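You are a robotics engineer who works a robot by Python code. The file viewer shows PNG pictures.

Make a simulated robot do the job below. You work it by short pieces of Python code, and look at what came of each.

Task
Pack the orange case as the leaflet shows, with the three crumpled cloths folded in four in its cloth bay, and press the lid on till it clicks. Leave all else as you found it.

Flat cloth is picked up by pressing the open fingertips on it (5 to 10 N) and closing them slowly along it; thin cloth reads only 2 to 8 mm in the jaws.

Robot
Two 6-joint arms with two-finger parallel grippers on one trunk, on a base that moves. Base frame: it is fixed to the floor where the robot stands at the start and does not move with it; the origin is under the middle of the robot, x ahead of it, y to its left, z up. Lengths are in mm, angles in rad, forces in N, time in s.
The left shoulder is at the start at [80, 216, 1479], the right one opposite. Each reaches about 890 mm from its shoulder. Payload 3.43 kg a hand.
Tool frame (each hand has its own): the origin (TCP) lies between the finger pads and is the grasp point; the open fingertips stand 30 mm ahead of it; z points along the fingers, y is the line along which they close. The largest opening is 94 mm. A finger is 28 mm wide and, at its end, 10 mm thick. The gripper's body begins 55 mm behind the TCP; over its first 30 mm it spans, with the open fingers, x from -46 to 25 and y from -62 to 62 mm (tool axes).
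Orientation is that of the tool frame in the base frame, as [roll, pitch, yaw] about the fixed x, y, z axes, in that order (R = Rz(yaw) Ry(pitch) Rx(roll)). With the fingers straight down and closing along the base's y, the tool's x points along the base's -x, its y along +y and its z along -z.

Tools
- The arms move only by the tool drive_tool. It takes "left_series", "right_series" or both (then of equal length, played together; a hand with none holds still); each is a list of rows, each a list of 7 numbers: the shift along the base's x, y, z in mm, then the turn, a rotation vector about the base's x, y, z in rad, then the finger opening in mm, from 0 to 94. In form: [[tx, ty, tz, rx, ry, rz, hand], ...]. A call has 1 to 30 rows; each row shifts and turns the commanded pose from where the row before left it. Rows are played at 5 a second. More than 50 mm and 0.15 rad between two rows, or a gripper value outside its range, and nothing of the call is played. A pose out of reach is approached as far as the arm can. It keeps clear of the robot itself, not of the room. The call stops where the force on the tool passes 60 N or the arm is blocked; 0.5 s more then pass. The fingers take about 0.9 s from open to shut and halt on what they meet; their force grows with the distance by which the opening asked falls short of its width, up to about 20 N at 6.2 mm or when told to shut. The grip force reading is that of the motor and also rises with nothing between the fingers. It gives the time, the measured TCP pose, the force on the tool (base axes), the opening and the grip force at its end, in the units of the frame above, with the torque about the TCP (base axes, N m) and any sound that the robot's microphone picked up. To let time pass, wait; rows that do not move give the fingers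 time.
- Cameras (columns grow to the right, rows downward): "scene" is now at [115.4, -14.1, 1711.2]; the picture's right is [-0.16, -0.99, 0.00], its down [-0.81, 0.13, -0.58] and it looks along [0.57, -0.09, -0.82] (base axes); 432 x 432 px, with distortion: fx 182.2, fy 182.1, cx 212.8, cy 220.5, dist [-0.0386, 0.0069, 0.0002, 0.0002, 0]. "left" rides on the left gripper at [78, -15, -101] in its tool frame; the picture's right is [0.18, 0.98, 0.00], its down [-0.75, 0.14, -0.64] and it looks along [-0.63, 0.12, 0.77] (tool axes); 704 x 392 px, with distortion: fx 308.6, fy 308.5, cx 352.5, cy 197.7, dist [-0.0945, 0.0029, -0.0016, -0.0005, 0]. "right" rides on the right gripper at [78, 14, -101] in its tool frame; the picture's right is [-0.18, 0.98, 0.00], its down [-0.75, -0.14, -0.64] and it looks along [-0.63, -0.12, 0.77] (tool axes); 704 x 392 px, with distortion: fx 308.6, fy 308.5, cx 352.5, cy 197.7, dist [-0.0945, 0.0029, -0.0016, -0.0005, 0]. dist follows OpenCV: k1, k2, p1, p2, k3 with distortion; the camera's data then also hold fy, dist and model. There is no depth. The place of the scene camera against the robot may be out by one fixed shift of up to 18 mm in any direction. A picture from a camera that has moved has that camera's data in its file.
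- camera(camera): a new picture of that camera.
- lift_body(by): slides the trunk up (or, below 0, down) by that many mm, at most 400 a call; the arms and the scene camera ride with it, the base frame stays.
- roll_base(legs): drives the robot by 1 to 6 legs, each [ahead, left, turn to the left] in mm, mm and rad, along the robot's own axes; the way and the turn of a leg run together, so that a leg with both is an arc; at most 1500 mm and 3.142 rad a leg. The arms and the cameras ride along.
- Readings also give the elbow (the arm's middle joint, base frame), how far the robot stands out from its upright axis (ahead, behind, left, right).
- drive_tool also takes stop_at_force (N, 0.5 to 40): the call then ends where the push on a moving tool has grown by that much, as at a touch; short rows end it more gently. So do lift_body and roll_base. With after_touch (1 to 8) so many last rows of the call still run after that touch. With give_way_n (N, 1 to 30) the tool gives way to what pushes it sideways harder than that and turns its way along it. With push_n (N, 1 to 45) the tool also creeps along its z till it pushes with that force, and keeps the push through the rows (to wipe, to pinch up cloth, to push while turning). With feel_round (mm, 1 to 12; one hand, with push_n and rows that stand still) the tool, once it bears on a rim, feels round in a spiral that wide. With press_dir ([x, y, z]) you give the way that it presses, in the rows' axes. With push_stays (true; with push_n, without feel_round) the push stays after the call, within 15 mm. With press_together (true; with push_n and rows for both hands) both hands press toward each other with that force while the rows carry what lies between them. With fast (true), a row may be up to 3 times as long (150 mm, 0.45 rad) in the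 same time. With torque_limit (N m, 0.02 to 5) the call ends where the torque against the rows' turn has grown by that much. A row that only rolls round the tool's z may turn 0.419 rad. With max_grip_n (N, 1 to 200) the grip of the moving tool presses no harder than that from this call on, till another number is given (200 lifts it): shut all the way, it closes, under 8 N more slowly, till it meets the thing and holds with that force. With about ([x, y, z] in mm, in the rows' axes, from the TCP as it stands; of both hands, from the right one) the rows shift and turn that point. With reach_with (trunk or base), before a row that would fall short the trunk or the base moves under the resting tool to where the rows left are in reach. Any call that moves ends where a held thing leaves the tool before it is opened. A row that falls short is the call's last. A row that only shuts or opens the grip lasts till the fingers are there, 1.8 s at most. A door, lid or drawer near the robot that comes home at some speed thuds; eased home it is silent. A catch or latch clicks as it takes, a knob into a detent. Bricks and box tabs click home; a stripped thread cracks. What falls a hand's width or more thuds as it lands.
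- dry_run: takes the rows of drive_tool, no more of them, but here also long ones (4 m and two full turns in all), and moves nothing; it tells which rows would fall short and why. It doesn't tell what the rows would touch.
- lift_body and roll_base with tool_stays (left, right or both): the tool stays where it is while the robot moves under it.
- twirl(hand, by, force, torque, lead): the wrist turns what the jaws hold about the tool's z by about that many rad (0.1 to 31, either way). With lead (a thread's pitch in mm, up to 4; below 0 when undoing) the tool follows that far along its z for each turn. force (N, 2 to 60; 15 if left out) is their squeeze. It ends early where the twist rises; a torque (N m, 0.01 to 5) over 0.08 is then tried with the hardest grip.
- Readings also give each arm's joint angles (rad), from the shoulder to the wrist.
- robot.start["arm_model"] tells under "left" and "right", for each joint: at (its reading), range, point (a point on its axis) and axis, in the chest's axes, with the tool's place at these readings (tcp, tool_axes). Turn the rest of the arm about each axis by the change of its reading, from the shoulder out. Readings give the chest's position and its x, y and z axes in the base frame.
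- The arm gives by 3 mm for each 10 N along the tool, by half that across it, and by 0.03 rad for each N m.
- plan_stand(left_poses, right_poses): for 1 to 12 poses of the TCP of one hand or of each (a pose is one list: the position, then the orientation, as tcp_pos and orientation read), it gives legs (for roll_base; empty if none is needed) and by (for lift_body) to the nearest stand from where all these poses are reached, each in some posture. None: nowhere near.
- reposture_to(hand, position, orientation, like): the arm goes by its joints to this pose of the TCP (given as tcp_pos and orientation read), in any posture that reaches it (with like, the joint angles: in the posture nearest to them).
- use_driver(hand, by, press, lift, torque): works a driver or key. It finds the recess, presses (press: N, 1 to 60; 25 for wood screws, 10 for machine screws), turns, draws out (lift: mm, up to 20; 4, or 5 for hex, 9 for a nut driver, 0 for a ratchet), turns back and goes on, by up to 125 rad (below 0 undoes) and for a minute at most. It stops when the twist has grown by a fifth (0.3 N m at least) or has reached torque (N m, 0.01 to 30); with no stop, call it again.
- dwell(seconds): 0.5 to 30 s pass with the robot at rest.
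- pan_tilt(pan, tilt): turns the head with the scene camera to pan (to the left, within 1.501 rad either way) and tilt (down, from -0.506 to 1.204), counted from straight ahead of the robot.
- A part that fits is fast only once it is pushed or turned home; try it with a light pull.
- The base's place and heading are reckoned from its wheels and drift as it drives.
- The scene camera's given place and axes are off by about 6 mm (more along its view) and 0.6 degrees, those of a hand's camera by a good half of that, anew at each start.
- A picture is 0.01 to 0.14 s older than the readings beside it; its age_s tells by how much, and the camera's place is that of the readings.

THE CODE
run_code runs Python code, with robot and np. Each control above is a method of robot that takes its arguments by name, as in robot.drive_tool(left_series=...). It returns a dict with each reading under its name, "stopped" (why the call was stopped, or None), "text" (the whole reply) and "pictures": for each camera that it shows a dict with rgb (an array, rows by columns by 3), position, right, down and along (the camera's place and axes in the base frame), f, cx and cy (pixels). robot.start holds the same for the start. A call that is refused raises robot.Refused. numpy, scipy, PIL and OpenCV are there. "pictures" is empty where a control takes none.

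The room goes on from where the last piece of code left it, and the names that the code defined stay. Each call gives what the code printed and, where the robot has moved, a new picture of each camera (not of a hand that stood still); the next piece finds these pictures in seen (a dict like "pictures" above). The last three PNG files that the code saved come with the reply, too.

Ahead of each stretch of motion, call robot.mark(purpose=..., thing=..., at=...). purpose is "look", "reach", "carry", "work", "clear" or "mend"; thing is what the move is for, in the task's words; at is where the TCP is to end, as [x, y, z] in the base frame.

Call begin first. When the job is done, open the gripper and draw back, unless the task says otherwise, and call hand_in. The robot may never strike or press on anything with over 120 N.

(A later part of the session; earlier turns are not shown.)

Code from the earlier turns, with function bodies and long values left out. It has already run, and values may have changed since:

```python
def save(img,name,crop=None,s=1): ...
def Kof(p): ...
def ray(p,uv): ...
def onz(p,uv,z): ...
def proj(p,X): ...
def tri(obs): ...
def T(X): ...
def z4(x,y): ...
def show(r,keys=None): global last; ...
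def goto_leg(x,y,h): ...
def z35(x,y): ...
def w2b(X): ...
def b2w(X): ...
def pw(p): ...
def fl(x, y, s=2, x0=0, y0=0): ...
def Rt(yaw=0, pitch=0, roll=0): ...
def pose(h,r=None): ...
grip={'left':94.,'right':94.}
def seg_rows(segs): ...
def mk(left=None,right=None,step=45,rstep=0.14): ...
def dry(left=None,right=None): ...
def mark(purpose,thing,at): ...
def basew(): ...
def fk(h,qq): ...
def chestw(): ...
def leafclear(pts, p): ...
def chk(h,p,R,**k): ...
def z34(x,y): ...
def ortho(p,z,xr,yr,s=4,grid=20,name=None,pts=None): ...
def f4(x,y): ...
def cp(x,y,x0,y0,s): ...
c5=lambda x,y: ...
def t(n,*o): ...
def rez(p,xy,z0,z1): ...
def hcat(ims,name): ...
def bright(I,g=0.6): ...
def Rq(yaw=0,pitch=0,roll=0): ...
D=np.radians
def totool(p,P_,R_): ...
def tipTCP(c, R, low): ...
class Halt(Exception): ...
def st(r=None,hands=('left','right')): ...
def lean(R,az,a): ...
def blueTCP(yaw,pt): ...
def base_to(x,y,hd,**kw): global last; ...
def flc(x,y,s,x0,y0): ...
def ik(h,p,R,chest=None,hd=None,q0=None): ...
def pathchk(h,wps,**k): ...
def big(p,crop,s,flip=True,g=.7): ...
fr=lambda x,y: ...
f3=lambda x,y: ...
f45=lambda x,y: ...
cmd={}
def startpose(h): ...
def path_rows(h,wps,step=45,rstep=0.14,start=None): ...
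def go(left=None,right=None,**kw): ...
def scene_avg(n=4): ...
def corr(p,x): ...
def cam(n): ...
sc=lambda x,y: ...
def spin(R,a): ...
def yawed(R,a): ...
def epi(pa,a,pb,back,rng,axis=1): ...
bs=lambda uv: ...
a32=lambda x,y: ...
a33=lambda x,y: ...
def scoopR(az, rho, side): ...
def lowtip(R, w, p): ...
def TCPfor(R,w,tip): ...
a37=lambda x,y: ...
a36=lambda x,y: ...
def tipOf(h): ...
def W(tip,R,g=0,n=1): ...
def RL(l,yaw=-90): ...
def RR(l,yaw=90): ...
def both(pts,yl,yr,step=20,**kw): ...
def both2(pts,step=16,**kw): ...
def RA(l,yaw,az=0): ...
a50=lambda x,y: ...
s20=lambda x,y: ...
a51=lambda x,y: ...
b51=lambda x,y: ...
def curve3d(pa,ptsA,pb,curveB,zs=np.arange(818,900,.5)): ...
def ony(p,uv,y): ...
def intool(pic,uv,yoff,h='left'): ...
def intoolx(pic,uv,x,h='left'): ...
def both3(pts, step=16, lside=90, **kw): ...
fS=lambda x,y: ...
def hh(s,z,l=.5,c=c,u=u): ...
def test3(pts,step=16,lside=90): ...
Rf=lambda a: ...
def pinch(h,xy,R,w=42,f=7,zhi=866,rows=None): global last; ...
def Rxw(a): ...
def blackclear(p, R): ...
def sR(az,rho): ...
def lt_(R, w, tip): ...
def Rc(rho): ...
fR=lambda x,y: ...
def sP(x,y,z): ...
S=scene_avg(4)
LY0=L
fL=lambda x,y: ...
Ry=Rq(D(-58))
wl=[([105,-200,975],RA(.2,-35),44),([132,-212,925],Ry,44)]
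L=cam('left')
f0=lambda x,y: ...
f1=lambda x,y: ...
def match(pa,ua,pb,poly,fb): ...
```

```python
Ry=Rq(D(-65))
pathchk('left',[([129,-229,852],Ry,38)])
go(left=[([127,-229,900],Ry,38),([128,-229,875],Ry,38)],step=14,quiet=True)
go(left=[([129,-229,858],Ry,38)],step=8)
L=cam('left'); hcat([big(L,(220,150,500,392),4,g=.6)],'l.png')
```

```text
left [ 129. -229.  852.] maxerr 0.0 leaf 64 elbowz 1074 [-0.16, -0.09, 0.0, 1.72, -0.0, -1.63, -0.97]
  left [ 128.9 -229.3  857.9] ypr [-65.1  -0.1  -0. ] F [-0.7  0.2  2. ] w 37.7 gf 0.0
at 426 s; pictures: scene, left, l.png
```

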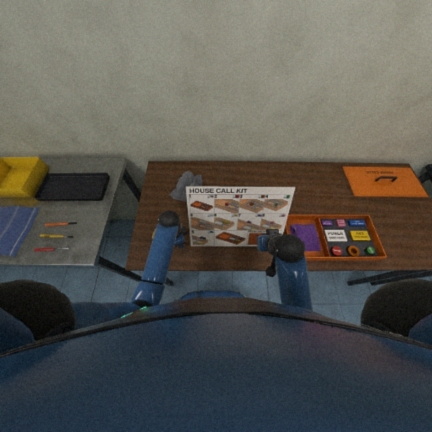

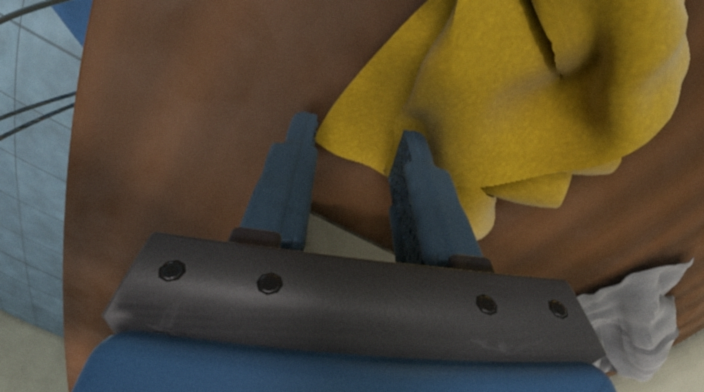

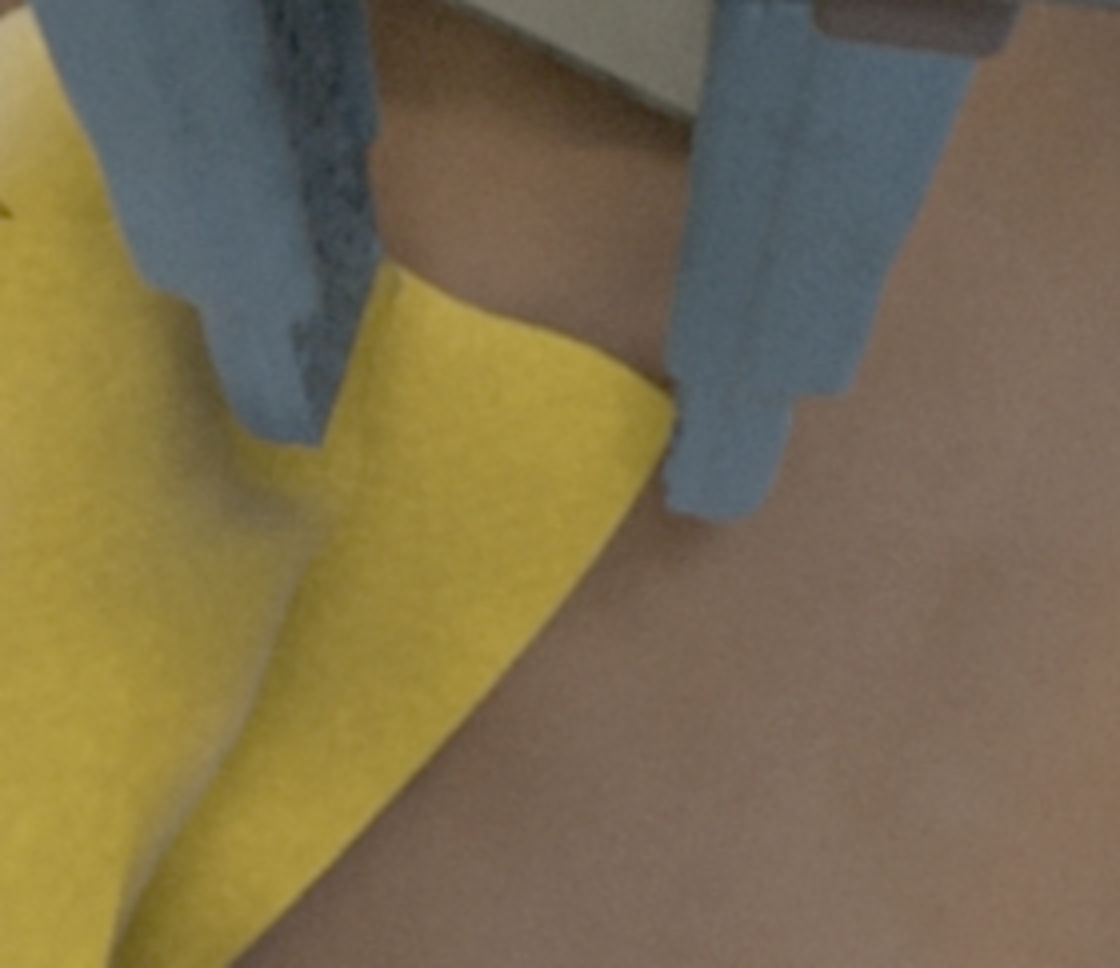

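```python
f2=lambda x,y: fl(x,y,4,220,150)
for q in [(678,405),(590,347),(395,262),(560,610),(380,815)]: print(q,[np.round(onz(L,f2(*q),z)).tolist() for z in (824,830,836)], np.round(intoolx(L,f2(*q),0)),np.round(intoolx(L,f2(*q),-14)))
print(np.round(intoolx(L,f2(668,508),14)),np.round(intoolx(L,f2(320,445),14)))
```

```text
(678, 405) [[112.0, -238.0, 824.0], [111.0, -235.0, 830.0], [110.0, -232.0, 836.0]] [  0. -19.  32.] [-14. -20.  56.]
(590, 347) [[126.0, -239.0, 824.0], [124.0, -236.0, 830.0], [122.0, -232.0, 836.0]] [ 0. -7. 22.] [-14.  -6.  44.]
(395, 262) [[155.0, -235.0, 824.0], [152.0, -232.0, 830.0], [148.0, -229.0, 836.0]] [ 0. 15. 11.] [-14.  20.  31.]
(560, 610) [[110.0, -208.0, 824.0], [108.0, -206.0, 830.0], [107.0, -204.0, 836.0]] [  0.  -6. 107.] [-14.  -4. 145.]
(380, 815) [[112.0, -180.0, 824.0], [111.0, -179.0, 830.0], [110.0, -179.0, 836.0]] [  0.  46. 309.] [-14.  57. 383.]
[ 14. -19.  31.] [14. 22. 30.]
at 426 s; pictures: none, as the robot has not moved
```

```python
go(left=[([129,-229,846],Ry,38)],step=4,stop_at_force=5,quiet=True)
r=robot.drive_tool(left_series=[[0,0,0,0,0,0,float(x)] for x in (38,28,18,9,0,0)],push_n=7); last=r; grip['left']=0; cmd.pop('left',None); st(r,['left'])
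L=cam('left'); hcat([big(L,(220,150,500,392),4,g=.6)],'l.png')
```

```text
t 427.4 stopped: stopped in row 3 (left hand): the force on the tool changed by as much as was asked; the commanded pose now lies on the row's line, as far along as the tool got
  left [ 129.7 -229.4  853.2] ypr [-65.1  -0.2   0.1] F [-1.2 -0.4  2.1] w 37.6 gf 0.1
  left [ 130.  -228.5  852.9] ypr [-65.   -0.1   0. ] F [0.3 0.3 6.7] w 0.0 gf 1.1
at 439 s; pictures: scene, left, l.png
```

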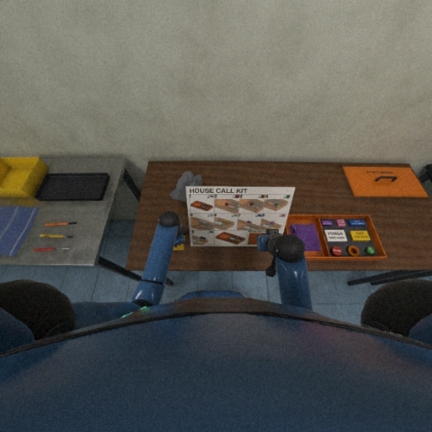

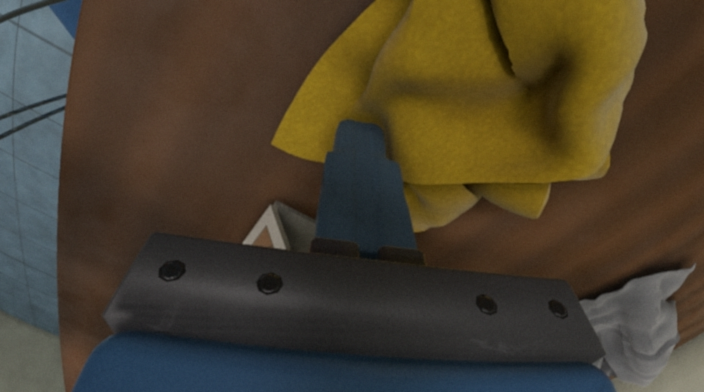

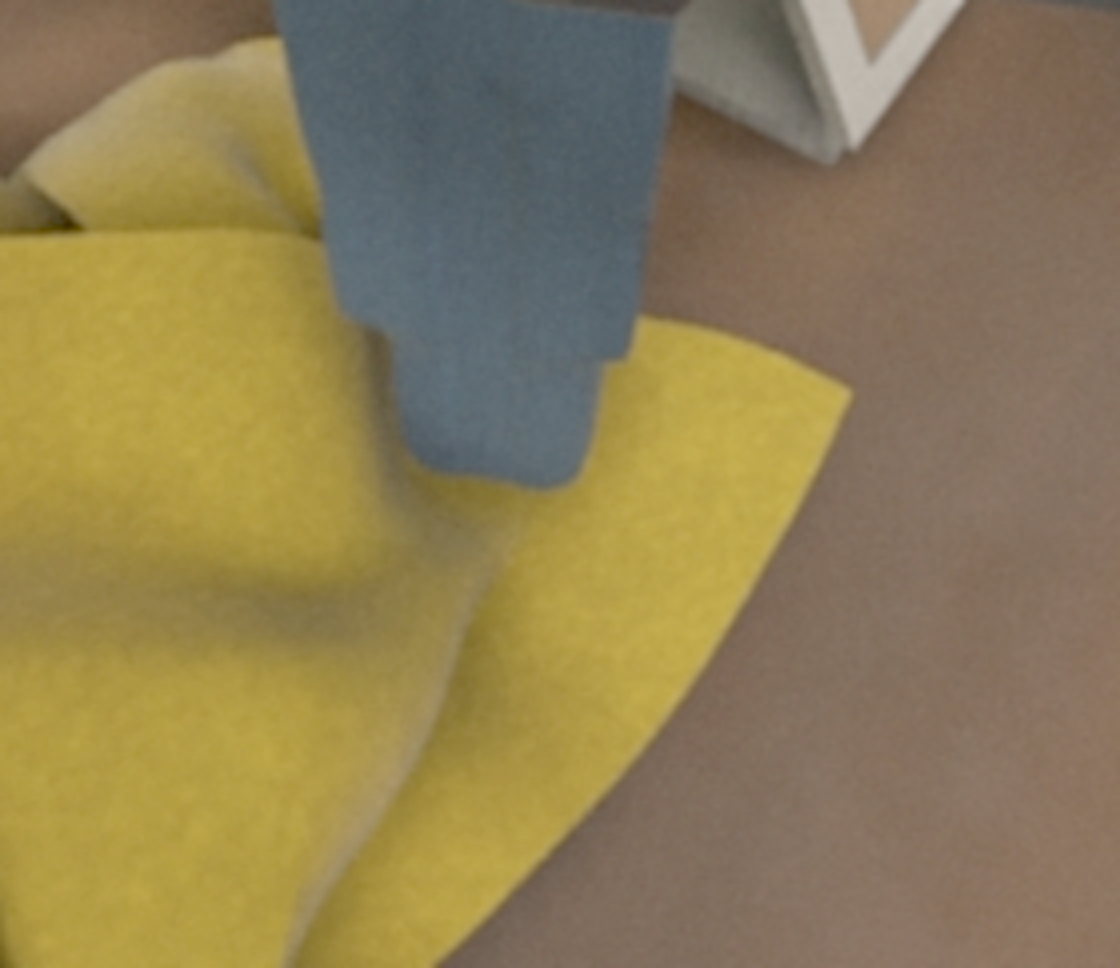

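```python
c=onz(L,f2(852,393),825); e1=onz(L,f2(640,318),825); e2=onz(L,f2(660,730),825); print(c,e1,e2)
u1=(e1-c)/np.linalg.norm(e1-c); u2=(e2-c)/np.linalg.norm(e2-c); ub=(u1+u2)/np.linalg.norm(u1+u2); print(np.degrees(np.arctan2(ub[1],ub[0])))
```

```text
[  95.8 -247.5  825. ] [ 122.3 -241.8  825. ] [  94.2 -201.   825. ]
52.043244051729076
at 439 s; pictures: none, as the robot has not moved
```

```python
def press_close(h,w,deeper=1.0,dw=4):
    global last
    ws=list(np.arange(w-dw,3,-dw))+[0,0,0,0]
    rows=[[0,0,-deeper,0,0,0,float(w)]]+[[0,0,-0.02,0,0,0,float(x)] for x in ws]
    r=robot.drive_tool(**{h+'_series':rows}); last=r; grip[h]=0; cmd.pop(h,None); st(r,[h])
Ry=Rq(D(-50))
go(left=[([128,-229,868],Ry,20),([117,-228.5,872],Ry,42),([116,-228.5,860],Ry,42,2)],step=12,quiet=True)
go(left=[([116,-228.5,846],Ry,42)],step=4,stop_at_force=5,quiet=True)
L=cam('left'); a=big(L,(220,150,500,392),3,g=.6)
press_close('left',42)
L=cam('left'); hcat([a,big(L,(220,150,500,392),3,g=.6)],'l.png')
```

```text
t 442.0 stopped: stopped in row 3 (left hand): the force on the tool changed by as much as was asked; the commanded pose now lies on the row's line, as far along as the tool got
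  left [ 116.3 -228.4  854.1] ypr [-49.9   0.2   0. ] F [-0.9 -0.1  0.4] w 41.5 gf 0.1
  left [ 115.7 -228.4  852.6] ypr [-50.1   0.1   0. ] F [0.5 0.6 0.6] w 0.0 gf 9.9
at 452 s; pictures: scene, left, l.png
```

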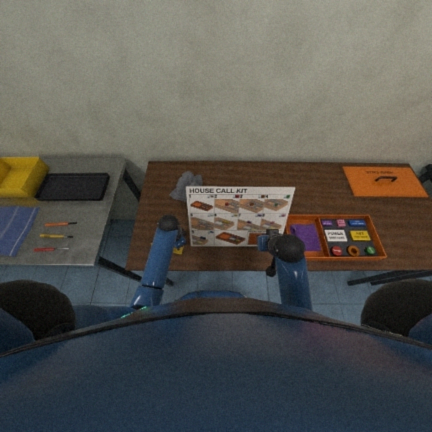

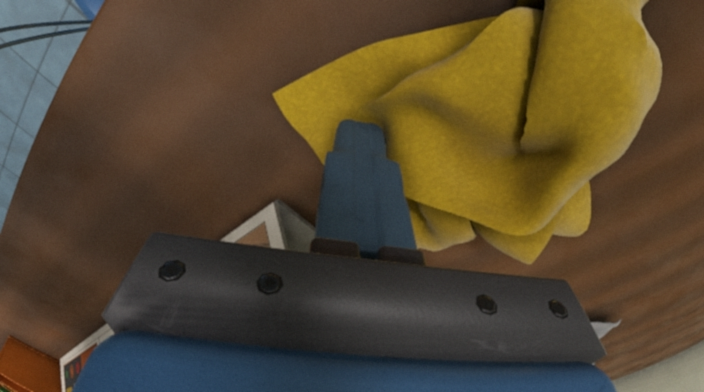

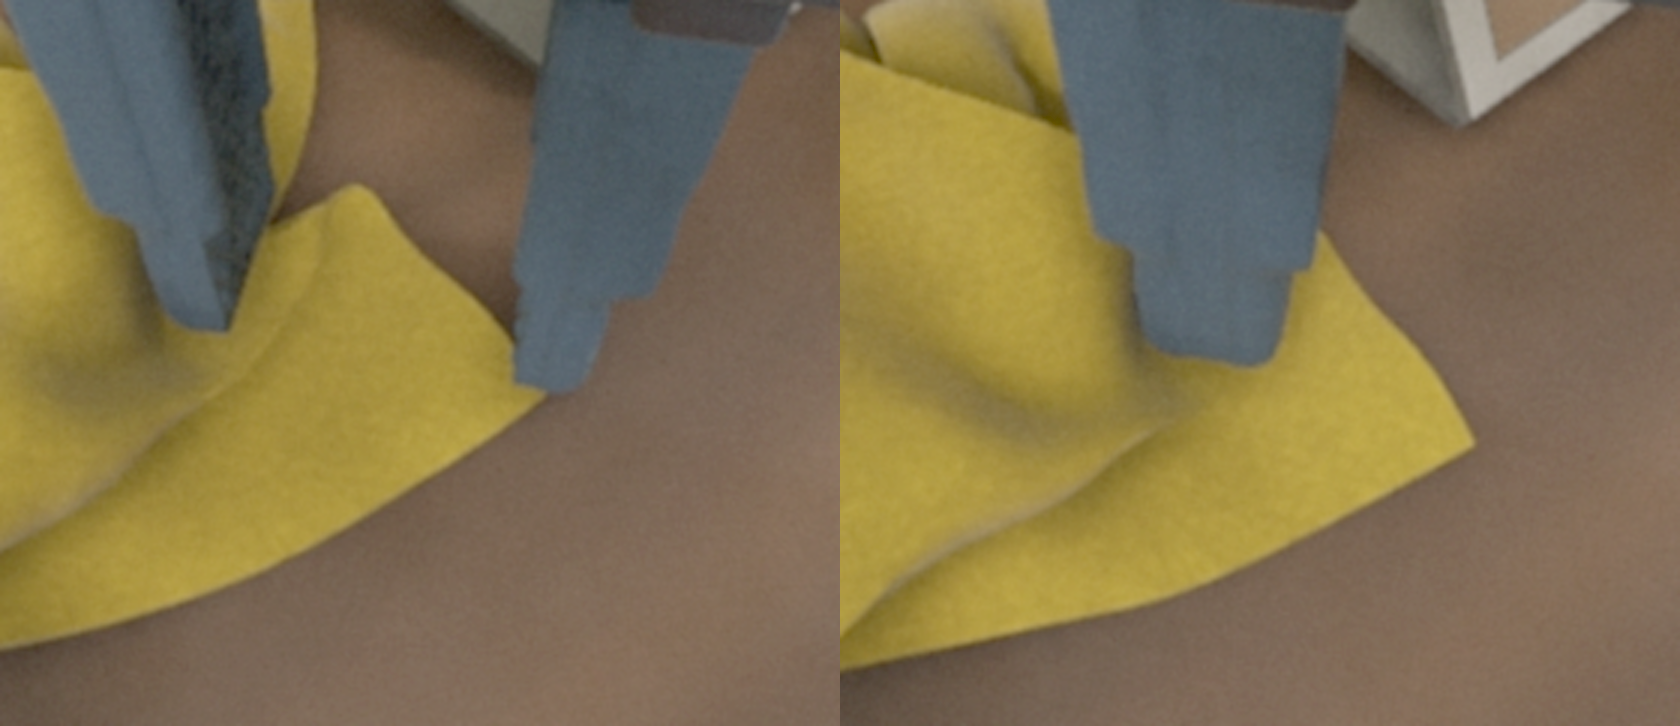

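```python
f2=lambda x,y: fl(x-840,y,3,220,150)
c=onz(L,f2(1473,442),824); e1=onz(L,f2(1325,232),824); e2=onz(L,f2(1160,598),824); print(c,e1,e2,np.linalg.norm(c[:2]-pose('left')[0][:2]))
bright(ortho(L,824,(50,200),(-290,-130),s=6,grid=10),.7).save('o.png')
```

```text
[  71.9 -237.3  824. ] [ 112.5 -245.6  824. ] [  83.8 -189.6  824. ] 44.64826545476278
at 452 s; pictures: o.png
```

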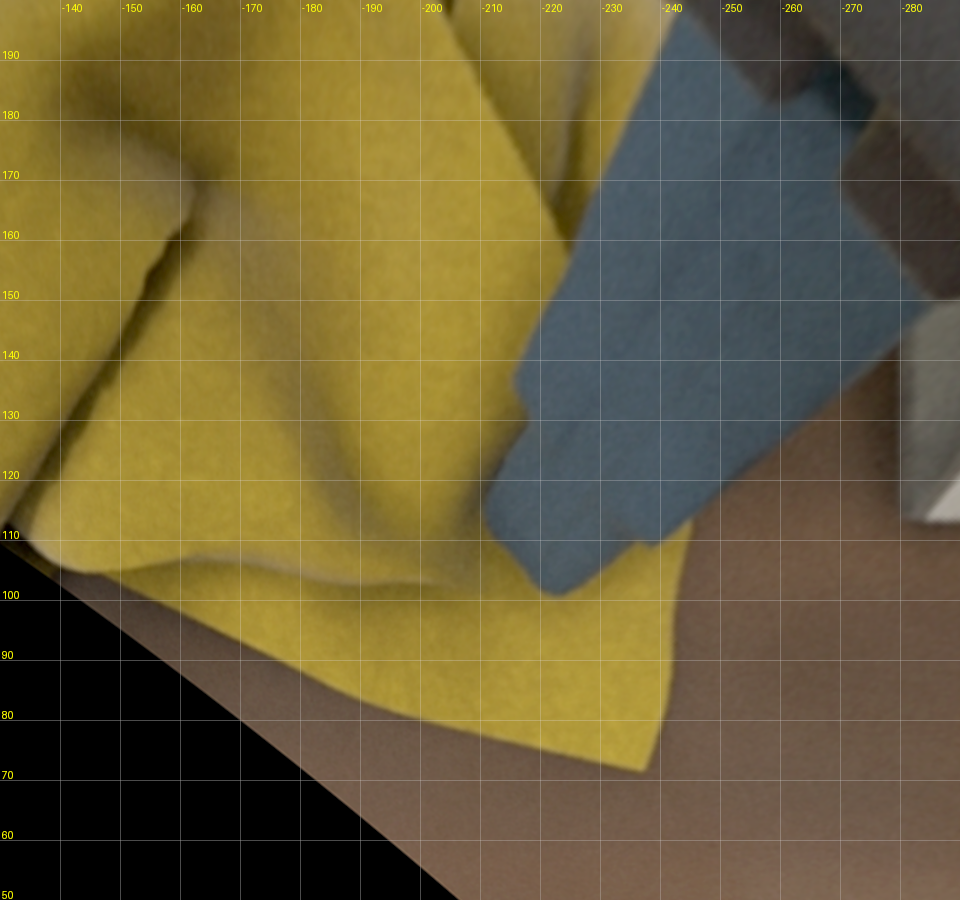

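```python
Ry=lean(Rq(D(-68)),D(22),D(4))
tp=lambda z: W([99,-227.5,z],Ry,40)
go(left=[([114,-228.5,868],Rq(D(-53)),20),tp(842),tp(832)+()],step=12,quiet=True)
go(left=[tp(815)],step=4,stop_at_force=5,quiet=True)
L=cam('left'); a=big(L,(220,150,500,392),3,g=.6)
hcat([a],'l.png')
```

```text
t 454.8 stopped: stopped in row 5 (left hand): the force on the tool changed by as much as was asked; the commanded pose now lies on the row's line, as far along as the tool got
  left [  97.  -228.8  853.3] ypr [-67.8  -0.1   4.2] F [-0.4 -0.   3. ] w 40.0 gf 0.0
at 455 s; pictures: scene, left, l.png
```

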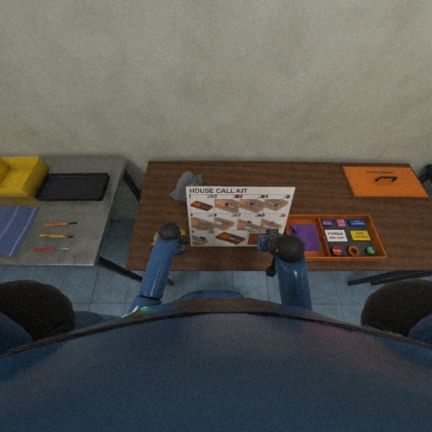

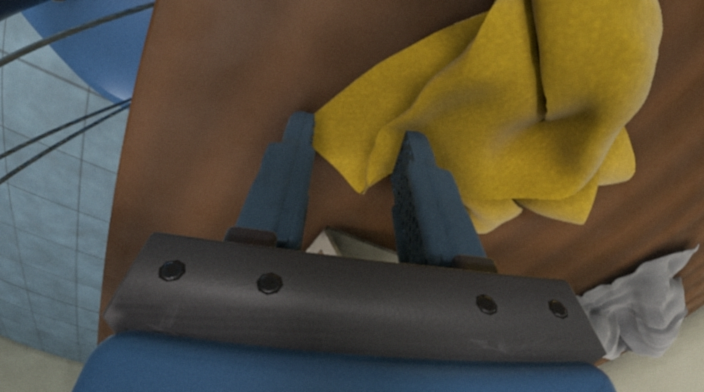

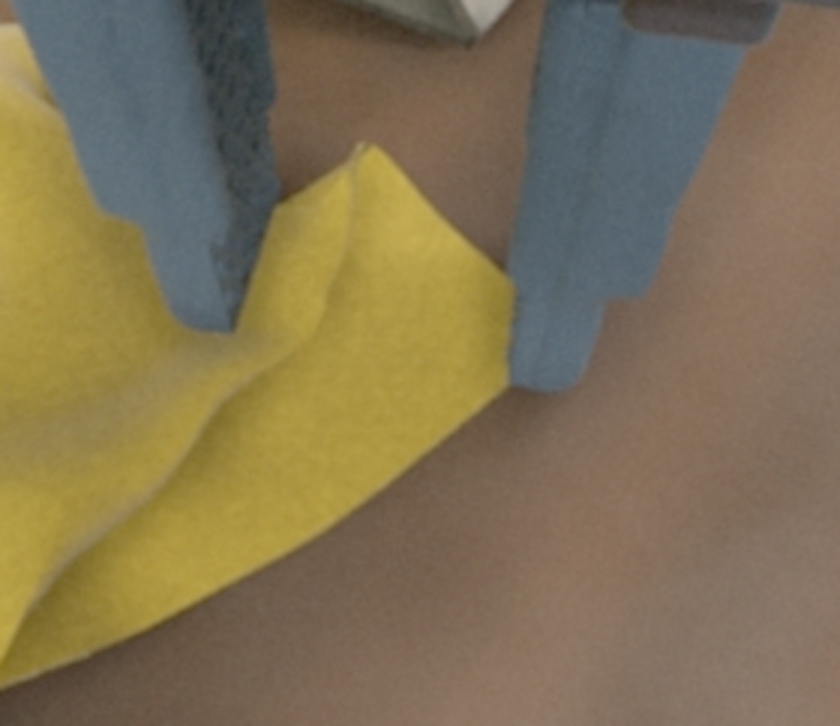

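```python
r=robot.drive_tool(left_series=[[0,0,0,0,0,0,float(x)] for x in (40,26,12,0,0)],push_n=7); last=r; grip['left']=0; cmd.pop('left',None); st(r,['left'])
L=cam('left'); hcat([big(L,(220,150,500,392),3,g=.6)],'l.png')
```

```text
left [  96.8 -229.2  852. ] ypr [-67.8  -0.    4.2] F [-1.8  0.9  7.2] w 1.8 gf 19.7
at 456 s; pictures: scene, left, l.png
```

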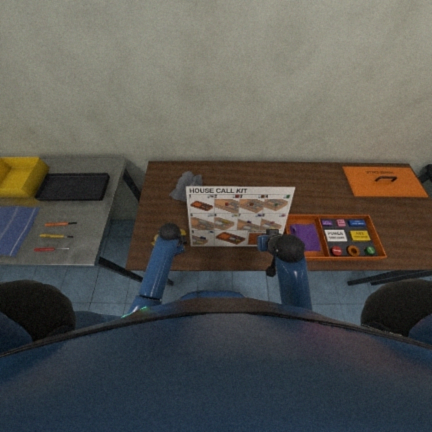

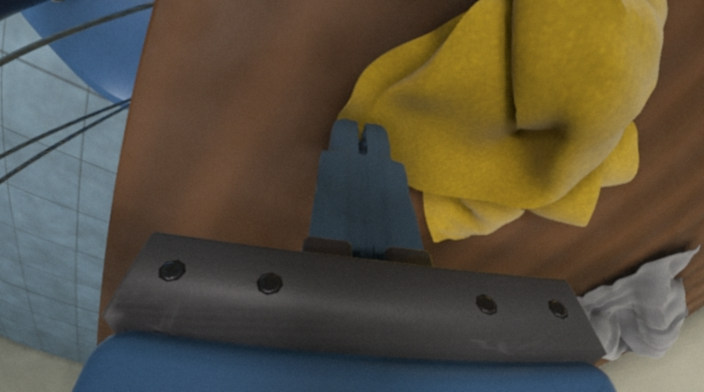

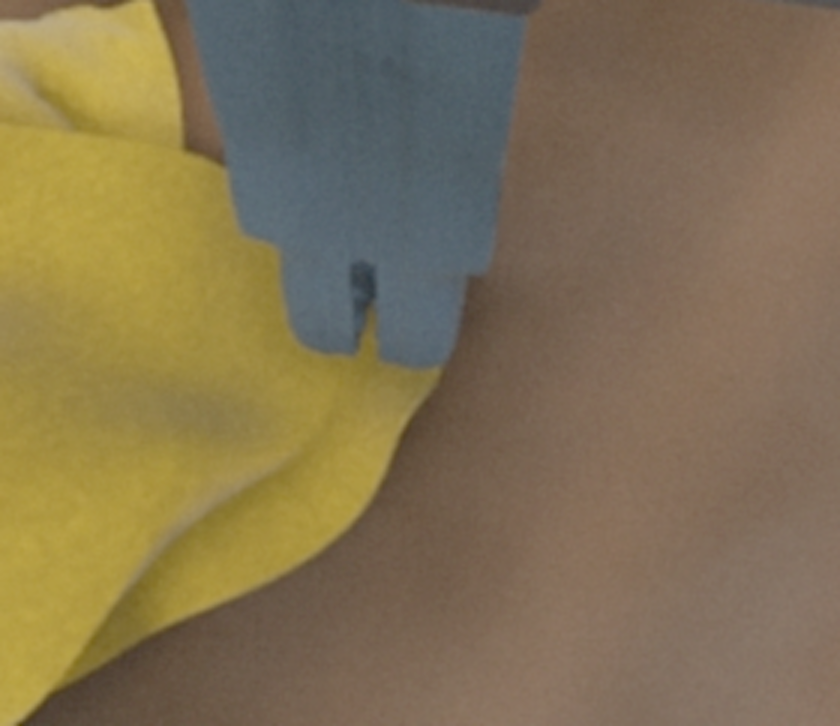

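```python
mark('carry','yellow cloth',[150,-1500,1200])
go(left=[W([92,-222,860],Ry),W([75,-195,930],RA(.2,-75))],step=18)
L=cam('left'); hcat([big(L,(120,130,560,392),3.5,g=.6)],'l.png')
```

```text
left [  69.2 -194.6  958. ] ypr [-75.4   2.9  11. ] F [-1.2 -0.1 -0.2] w 1.6 gf 20.2
at 459 s; pictures: scene, left, l.png
```

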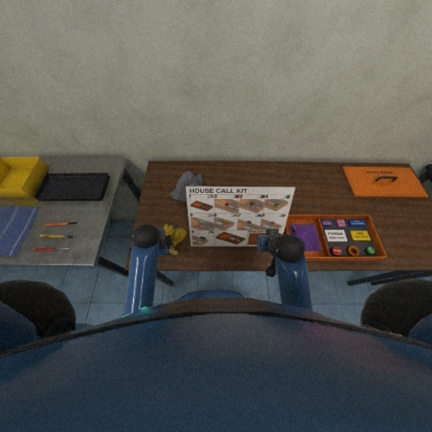

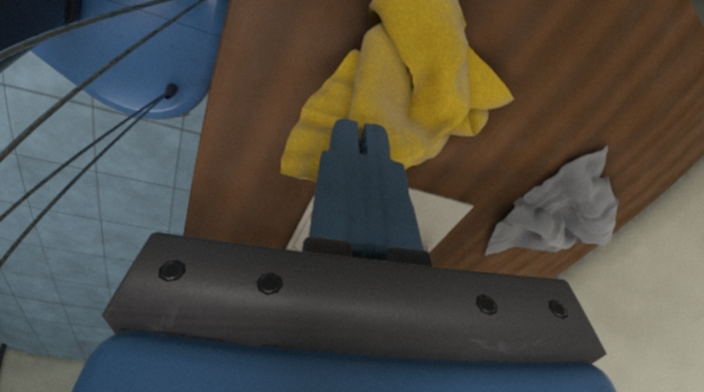

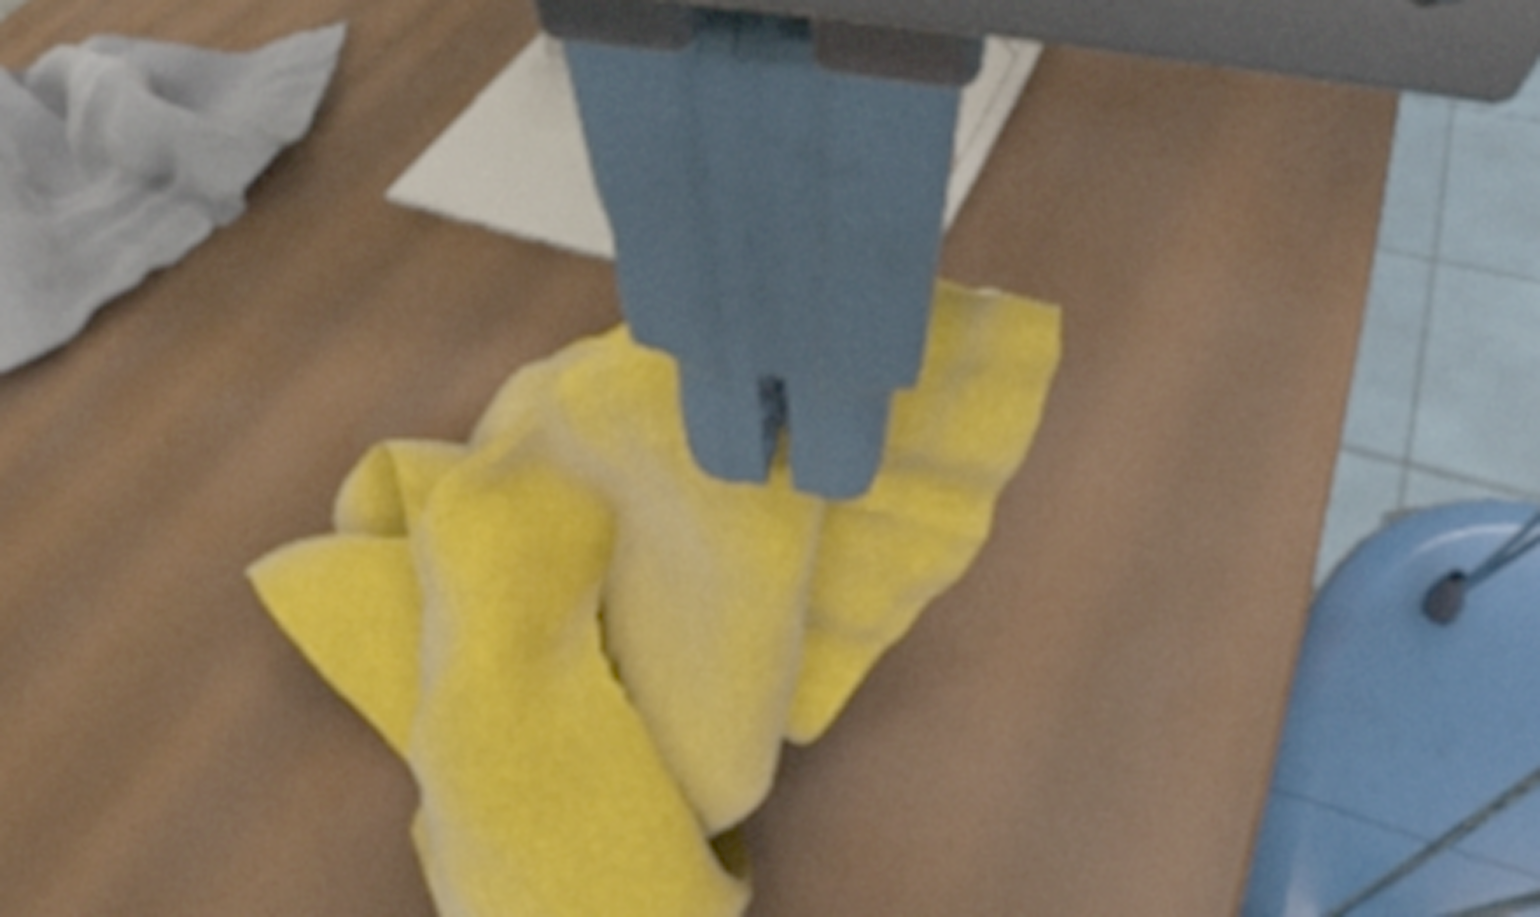

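```python
S=scene_avg(6); R_=cam('right')
f2=lambda x,y: fl(x,y,3.5,120,130)
print(np.round(onz(L,f2(1060,305),824)),np.round(onz(L,f2(250,572),824)),tipOf('left'))
hcat([big(S,(125,205,205,275),10,flip=False,g=.6),big(R_,(600,0,704,140),5,flip=False,g=.5)],'s.png')
```

```text
[  74. -303.  824.] [ 243. -155.  824.] [  75.1 -194.6  928.6]
at 459 s; pictures: s.png
```

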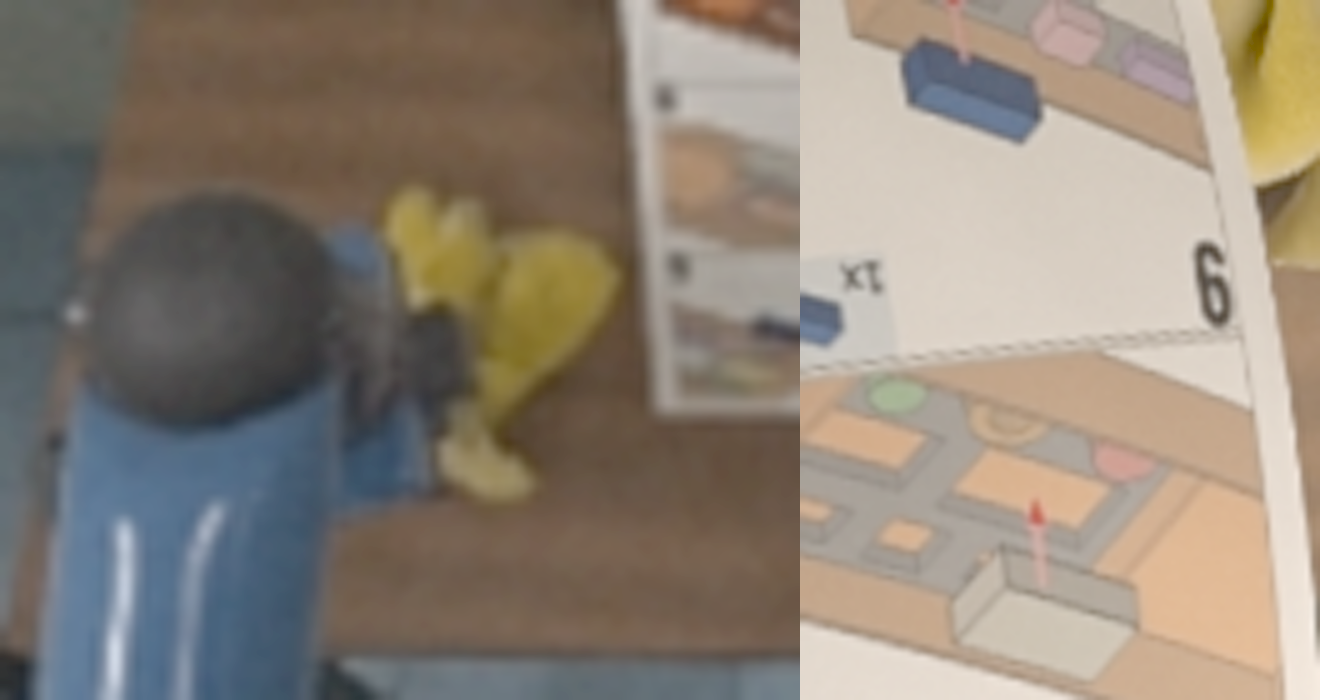

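```python
for tip,az,l in [([70,-170,1195],0,1.0),([70,-100,1195],-45,1.0),([70,-60,1195],-40,1.1),([70,-20,1195],-30,1.1),([70,-400,1195],-30,1.1),([70,-450,1195],-20,1.1)]:
    Rx_=RA(l,-90+az,az); w_=W(tip,Rx_); print(tip,az,l,end=' '); chk('left',w_[0],Rx_)
```

```text
[70, -170, 1195] 0 1.0 left [  44.8 -170.  1211.2] err 111.4 [0.39, -0.91, 0.0, 2.55, 1.04, -0.49, -2.62] elbow [-437.  -276.7 1187.8] leaf 275
[70, -100, 1195] -45 1.0 left [  52.1  -82.1 1211.2] err 134.0 [1.3, -0.46, 0.0, 2.55, 1.29, -1.94, 2.98] elbow [-226.3 -298.7 1097.1] leaf 319
[70, -60, 1195] -40 1.1 left [  49.5  -42.8 1208.6] err 134.0 [1.35, -0.35, 0.0, 2.4, 1.39, -1.91, 2.98] elbow [-212.4 -263.5 1085.5] leaf 347
[70, -20, 1195] -30 1.1 left [  46.8   -6.6 1208.6] err 136.6 [1.42, -0.34, 0.0, 2.37, 1.39, -1.81, 2.98] elbow [-205.5 -262.1 1084.8] leaf 375
[70, -400, 1195] -30 1.1 left [  46.8 -386.6 1208.6] err 64.4 [-1.16, -0.37, 0.0, 2.55, -0.8, -1.19, -0.95] elbow [-231.1  -86.7 1087.7] leaf 243
[70, -450, 1195] -20 1.1 left [  44.9 -440.9 1208.6] err 16.8 [-1.29, -0.11, 0.0, 2.55, -0.85, -1.58, -1.02] elbow [-193.7 -171.9 1074.4] leaf 244
at 459 s; pictures: none, as the robot has not moved
```

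```python
for l in (.8,.9,1.0):
    w_=W([225,-170,1195],RA(l,-90)); chk('left',w_[0],w_[1])
wl=[W([130,-170,1020],RA(.45,-82)),W([200,-165,1130],RA(.75,-88)),W([225,-165,1200],RA(.92,-90))]
pathchk('left',wl)
```

```text
left [ 203.5 -170.  1215.9] err 11.1 [0.03, 0.16, 0.0, 2.55, 0.02, -1.93, -1.58] elbow [ -97.8 -173.9 1086.9] leaf 179
left [ 201.5 -170.  1213.6] err 19.8 [0.03, 0.08, 0.0, 2.55, 0.03, -1.76, -1.59] elbow [-125.5 -174.5 1080.6] leaf 178
left [ 199.8 -170.  1211.2] err 24.7 [0.03, -0.02, 0.0, 2.55, 0.03, -1.54, -1.59] elbow [-163.5 -175.5 1075.5] leaf 177
left [ 117. -170. 1047.] maxerr 0.0 leaf 149 elbowz 1079 [0.03, -0.27, 0.0, 2.45, 0.01, -1.73, -1.46]
left [ 179.6 -165.  1152. ] maxerr 3.8 leaf 161 elbowz 1075 [0.05, -0.07, 0.0, 2.55, 0.04, -1.73, -1.57]
left [ 201.1 -165.  1218.2] maxerr 22.7 leaf 170 elbowz 1076 [0.06, 0.09, 0.0, 2.55, 0.05, -1.75, -1.6]
at 459 s; pictures: none, as the robot has not moved
```

```python
wl=[W([135,-168,1020],RA(.45,-82)),W([215,-160,1130],RA(.72,-88)),W([266,-155,1200],RA(.85,-90))]
go(left=wl,step=25)
L=cam('left'); S=scene_avg(4)
hcat([big(S,(100,150,220,275),7,flip=False,g=.6),big(L,(200,130,620,392),2.6,g=.6)],'s.png')
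```

```text
left [ 243.6 -154.8 1219.5] ypr [-90.    0.2  48.8] F [-1.2  1.9 -0.2] w 1.6 gf 20.2
at 464 s; pictures: scene, left, s.png
```

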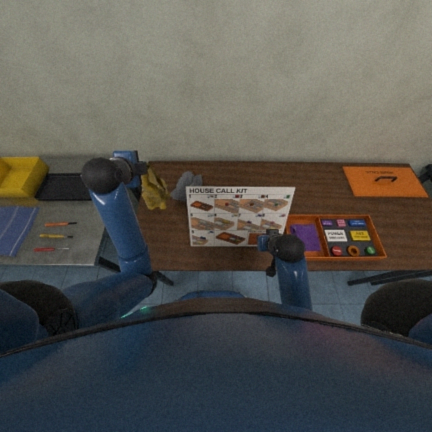

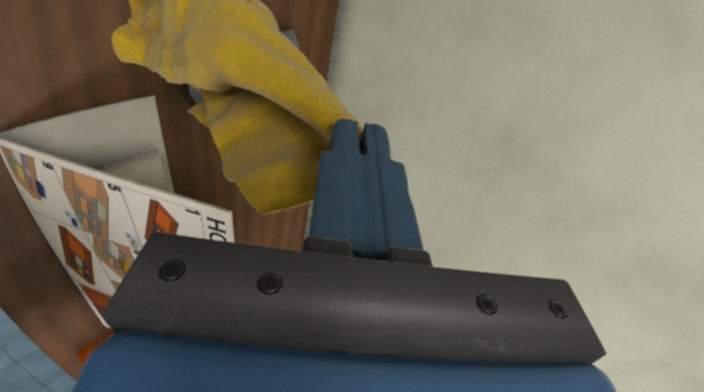

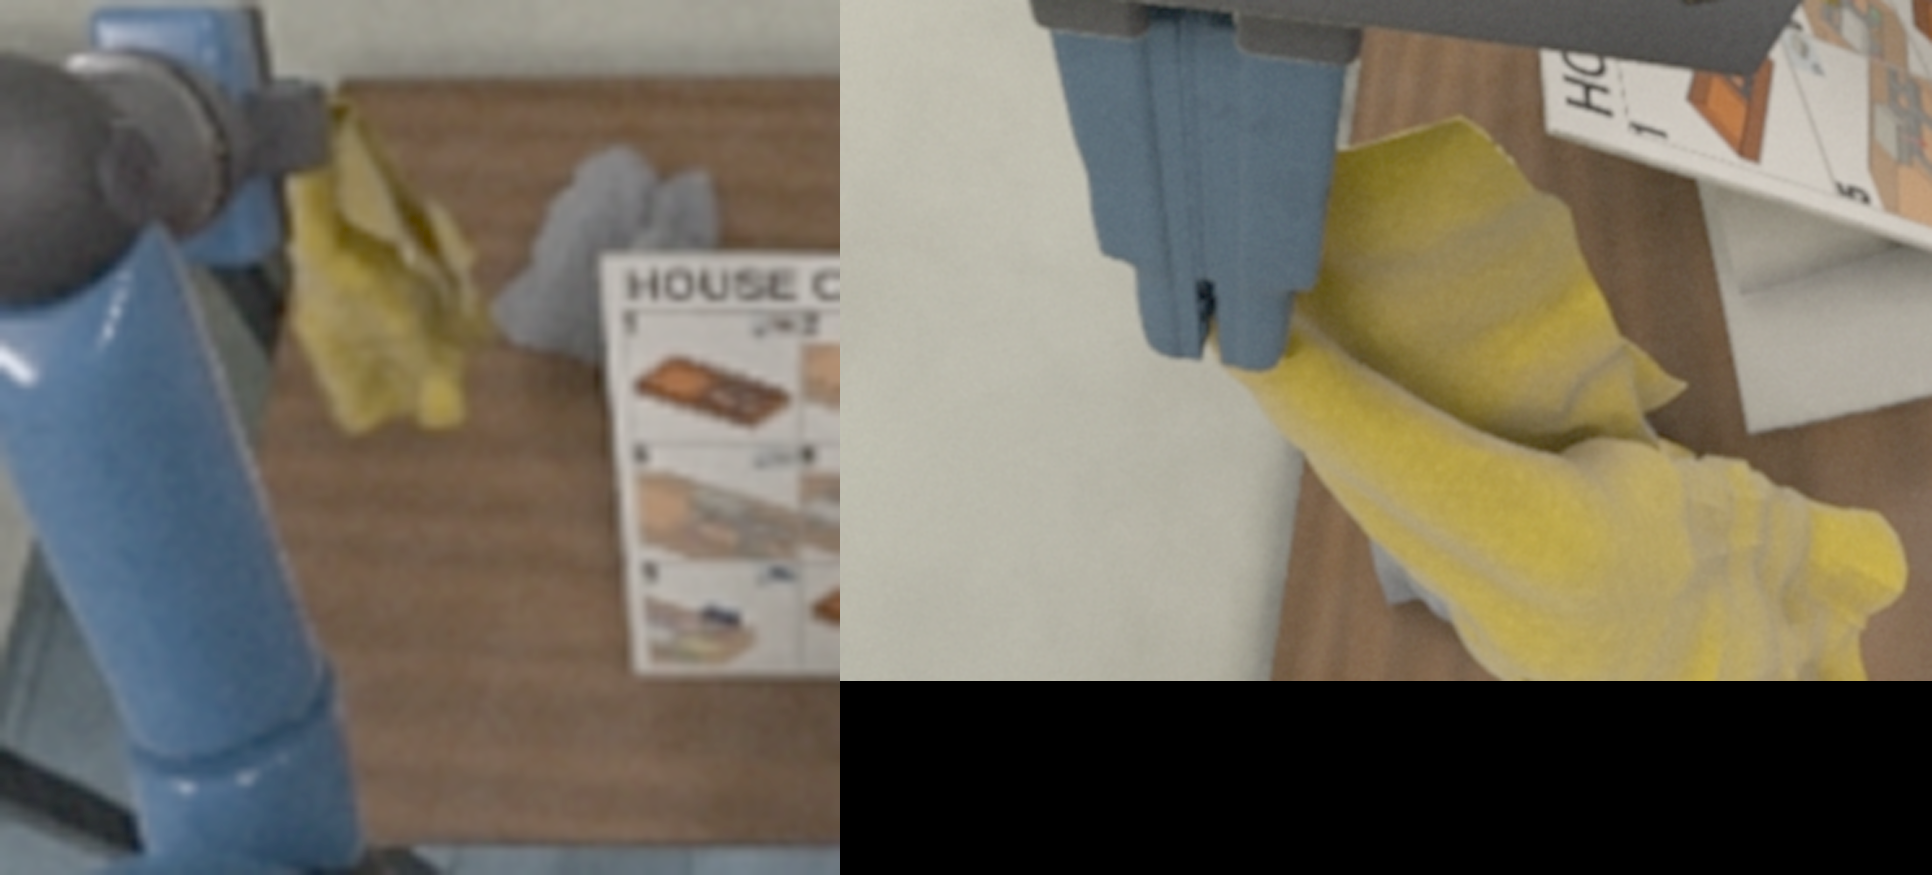

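```python
b=basew(); print(b)
r=robot.roll_base(legs=[[-185,0,0],[35,-1480-b[1],0]]); last=r; cmd.clear(); st(); print(basew(),chestw())
L=cam('left'); R_=cam('right'); S=scene_avg(4)
bright(ortho(S,823,(-50,650),(-1800,-1050),s=1.3,grid=50),.6).save('o.png')
```

```text
[-271.1 -391.3    0. ]
  left [  100.9 -1249.6  1219.4] ypr [-89.4   0.1  48.8] F [-2.3 -0.2  0.8] w 1.6 gf 20.5
  right [  -68.6 -1676.7  1014.8] ypr [ 0.5 25.8  0.4] F [-2.1  0.3 -0.9] w 29.5 gf 0.1
[ -412.4 -1493.5     0. ] (array([ -411.7, -1492.9,  1438.5]), np.float64(0.01016724603275887))
at 475 s; pictures: scene, right, left, o.png
```

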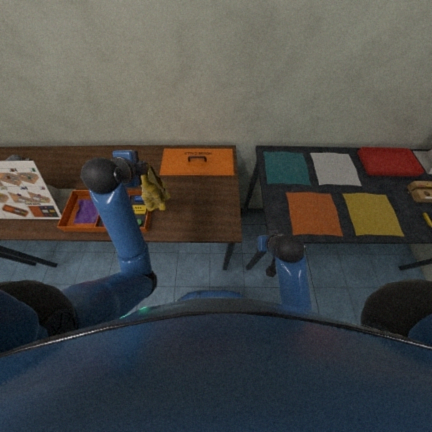

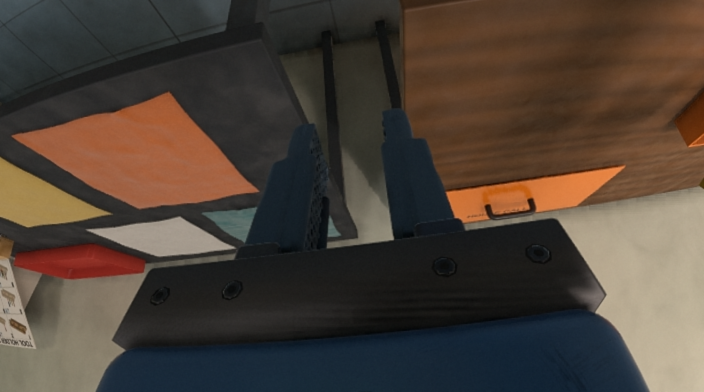

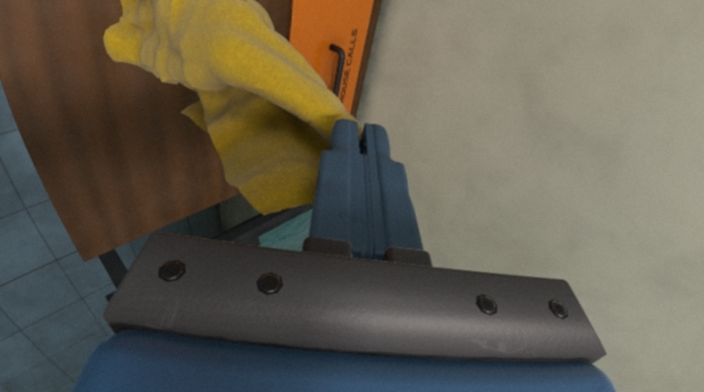

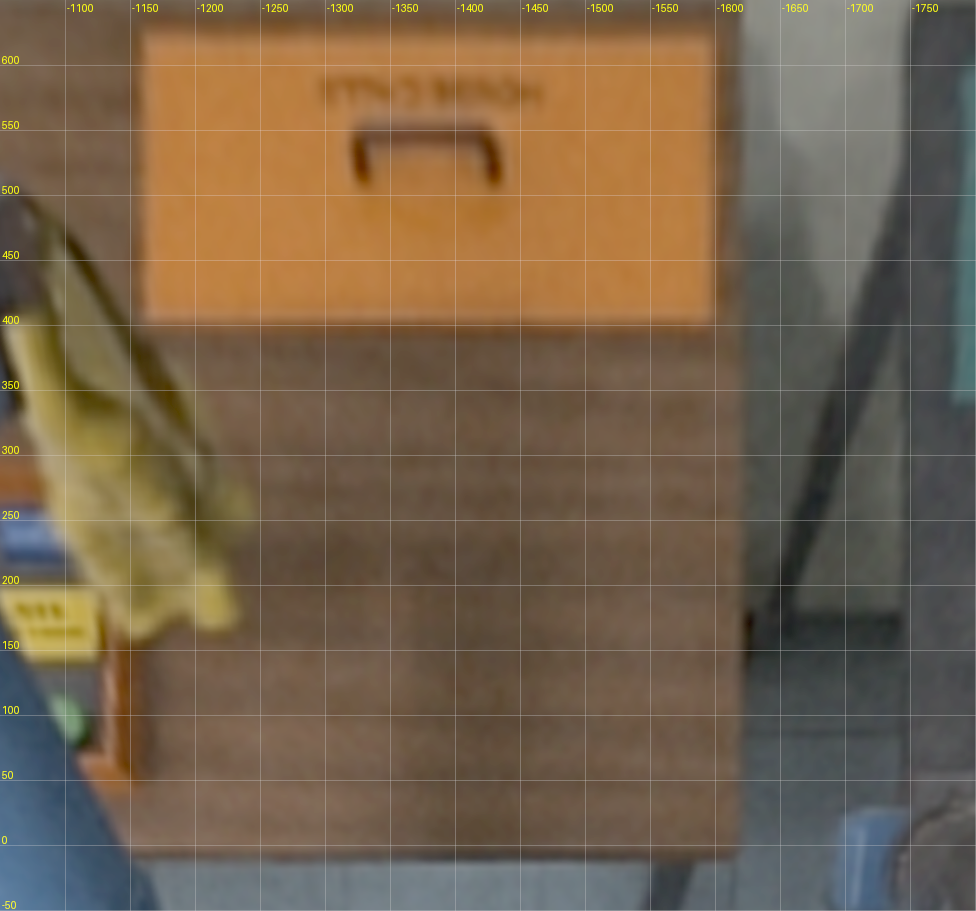

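```python
hcat([big(R_,(380,0,704,200),3,flip=False,g=.6),big(L,(90,0,400,260),3,flip=False,g=.6)],'r.png')
S=scene_avg(8); hcat([big(S,(120,155,190,225),13,flip=False,g=.6)],'s.png')
```

```text
at 476 s; pictures: r.png, s.png
```

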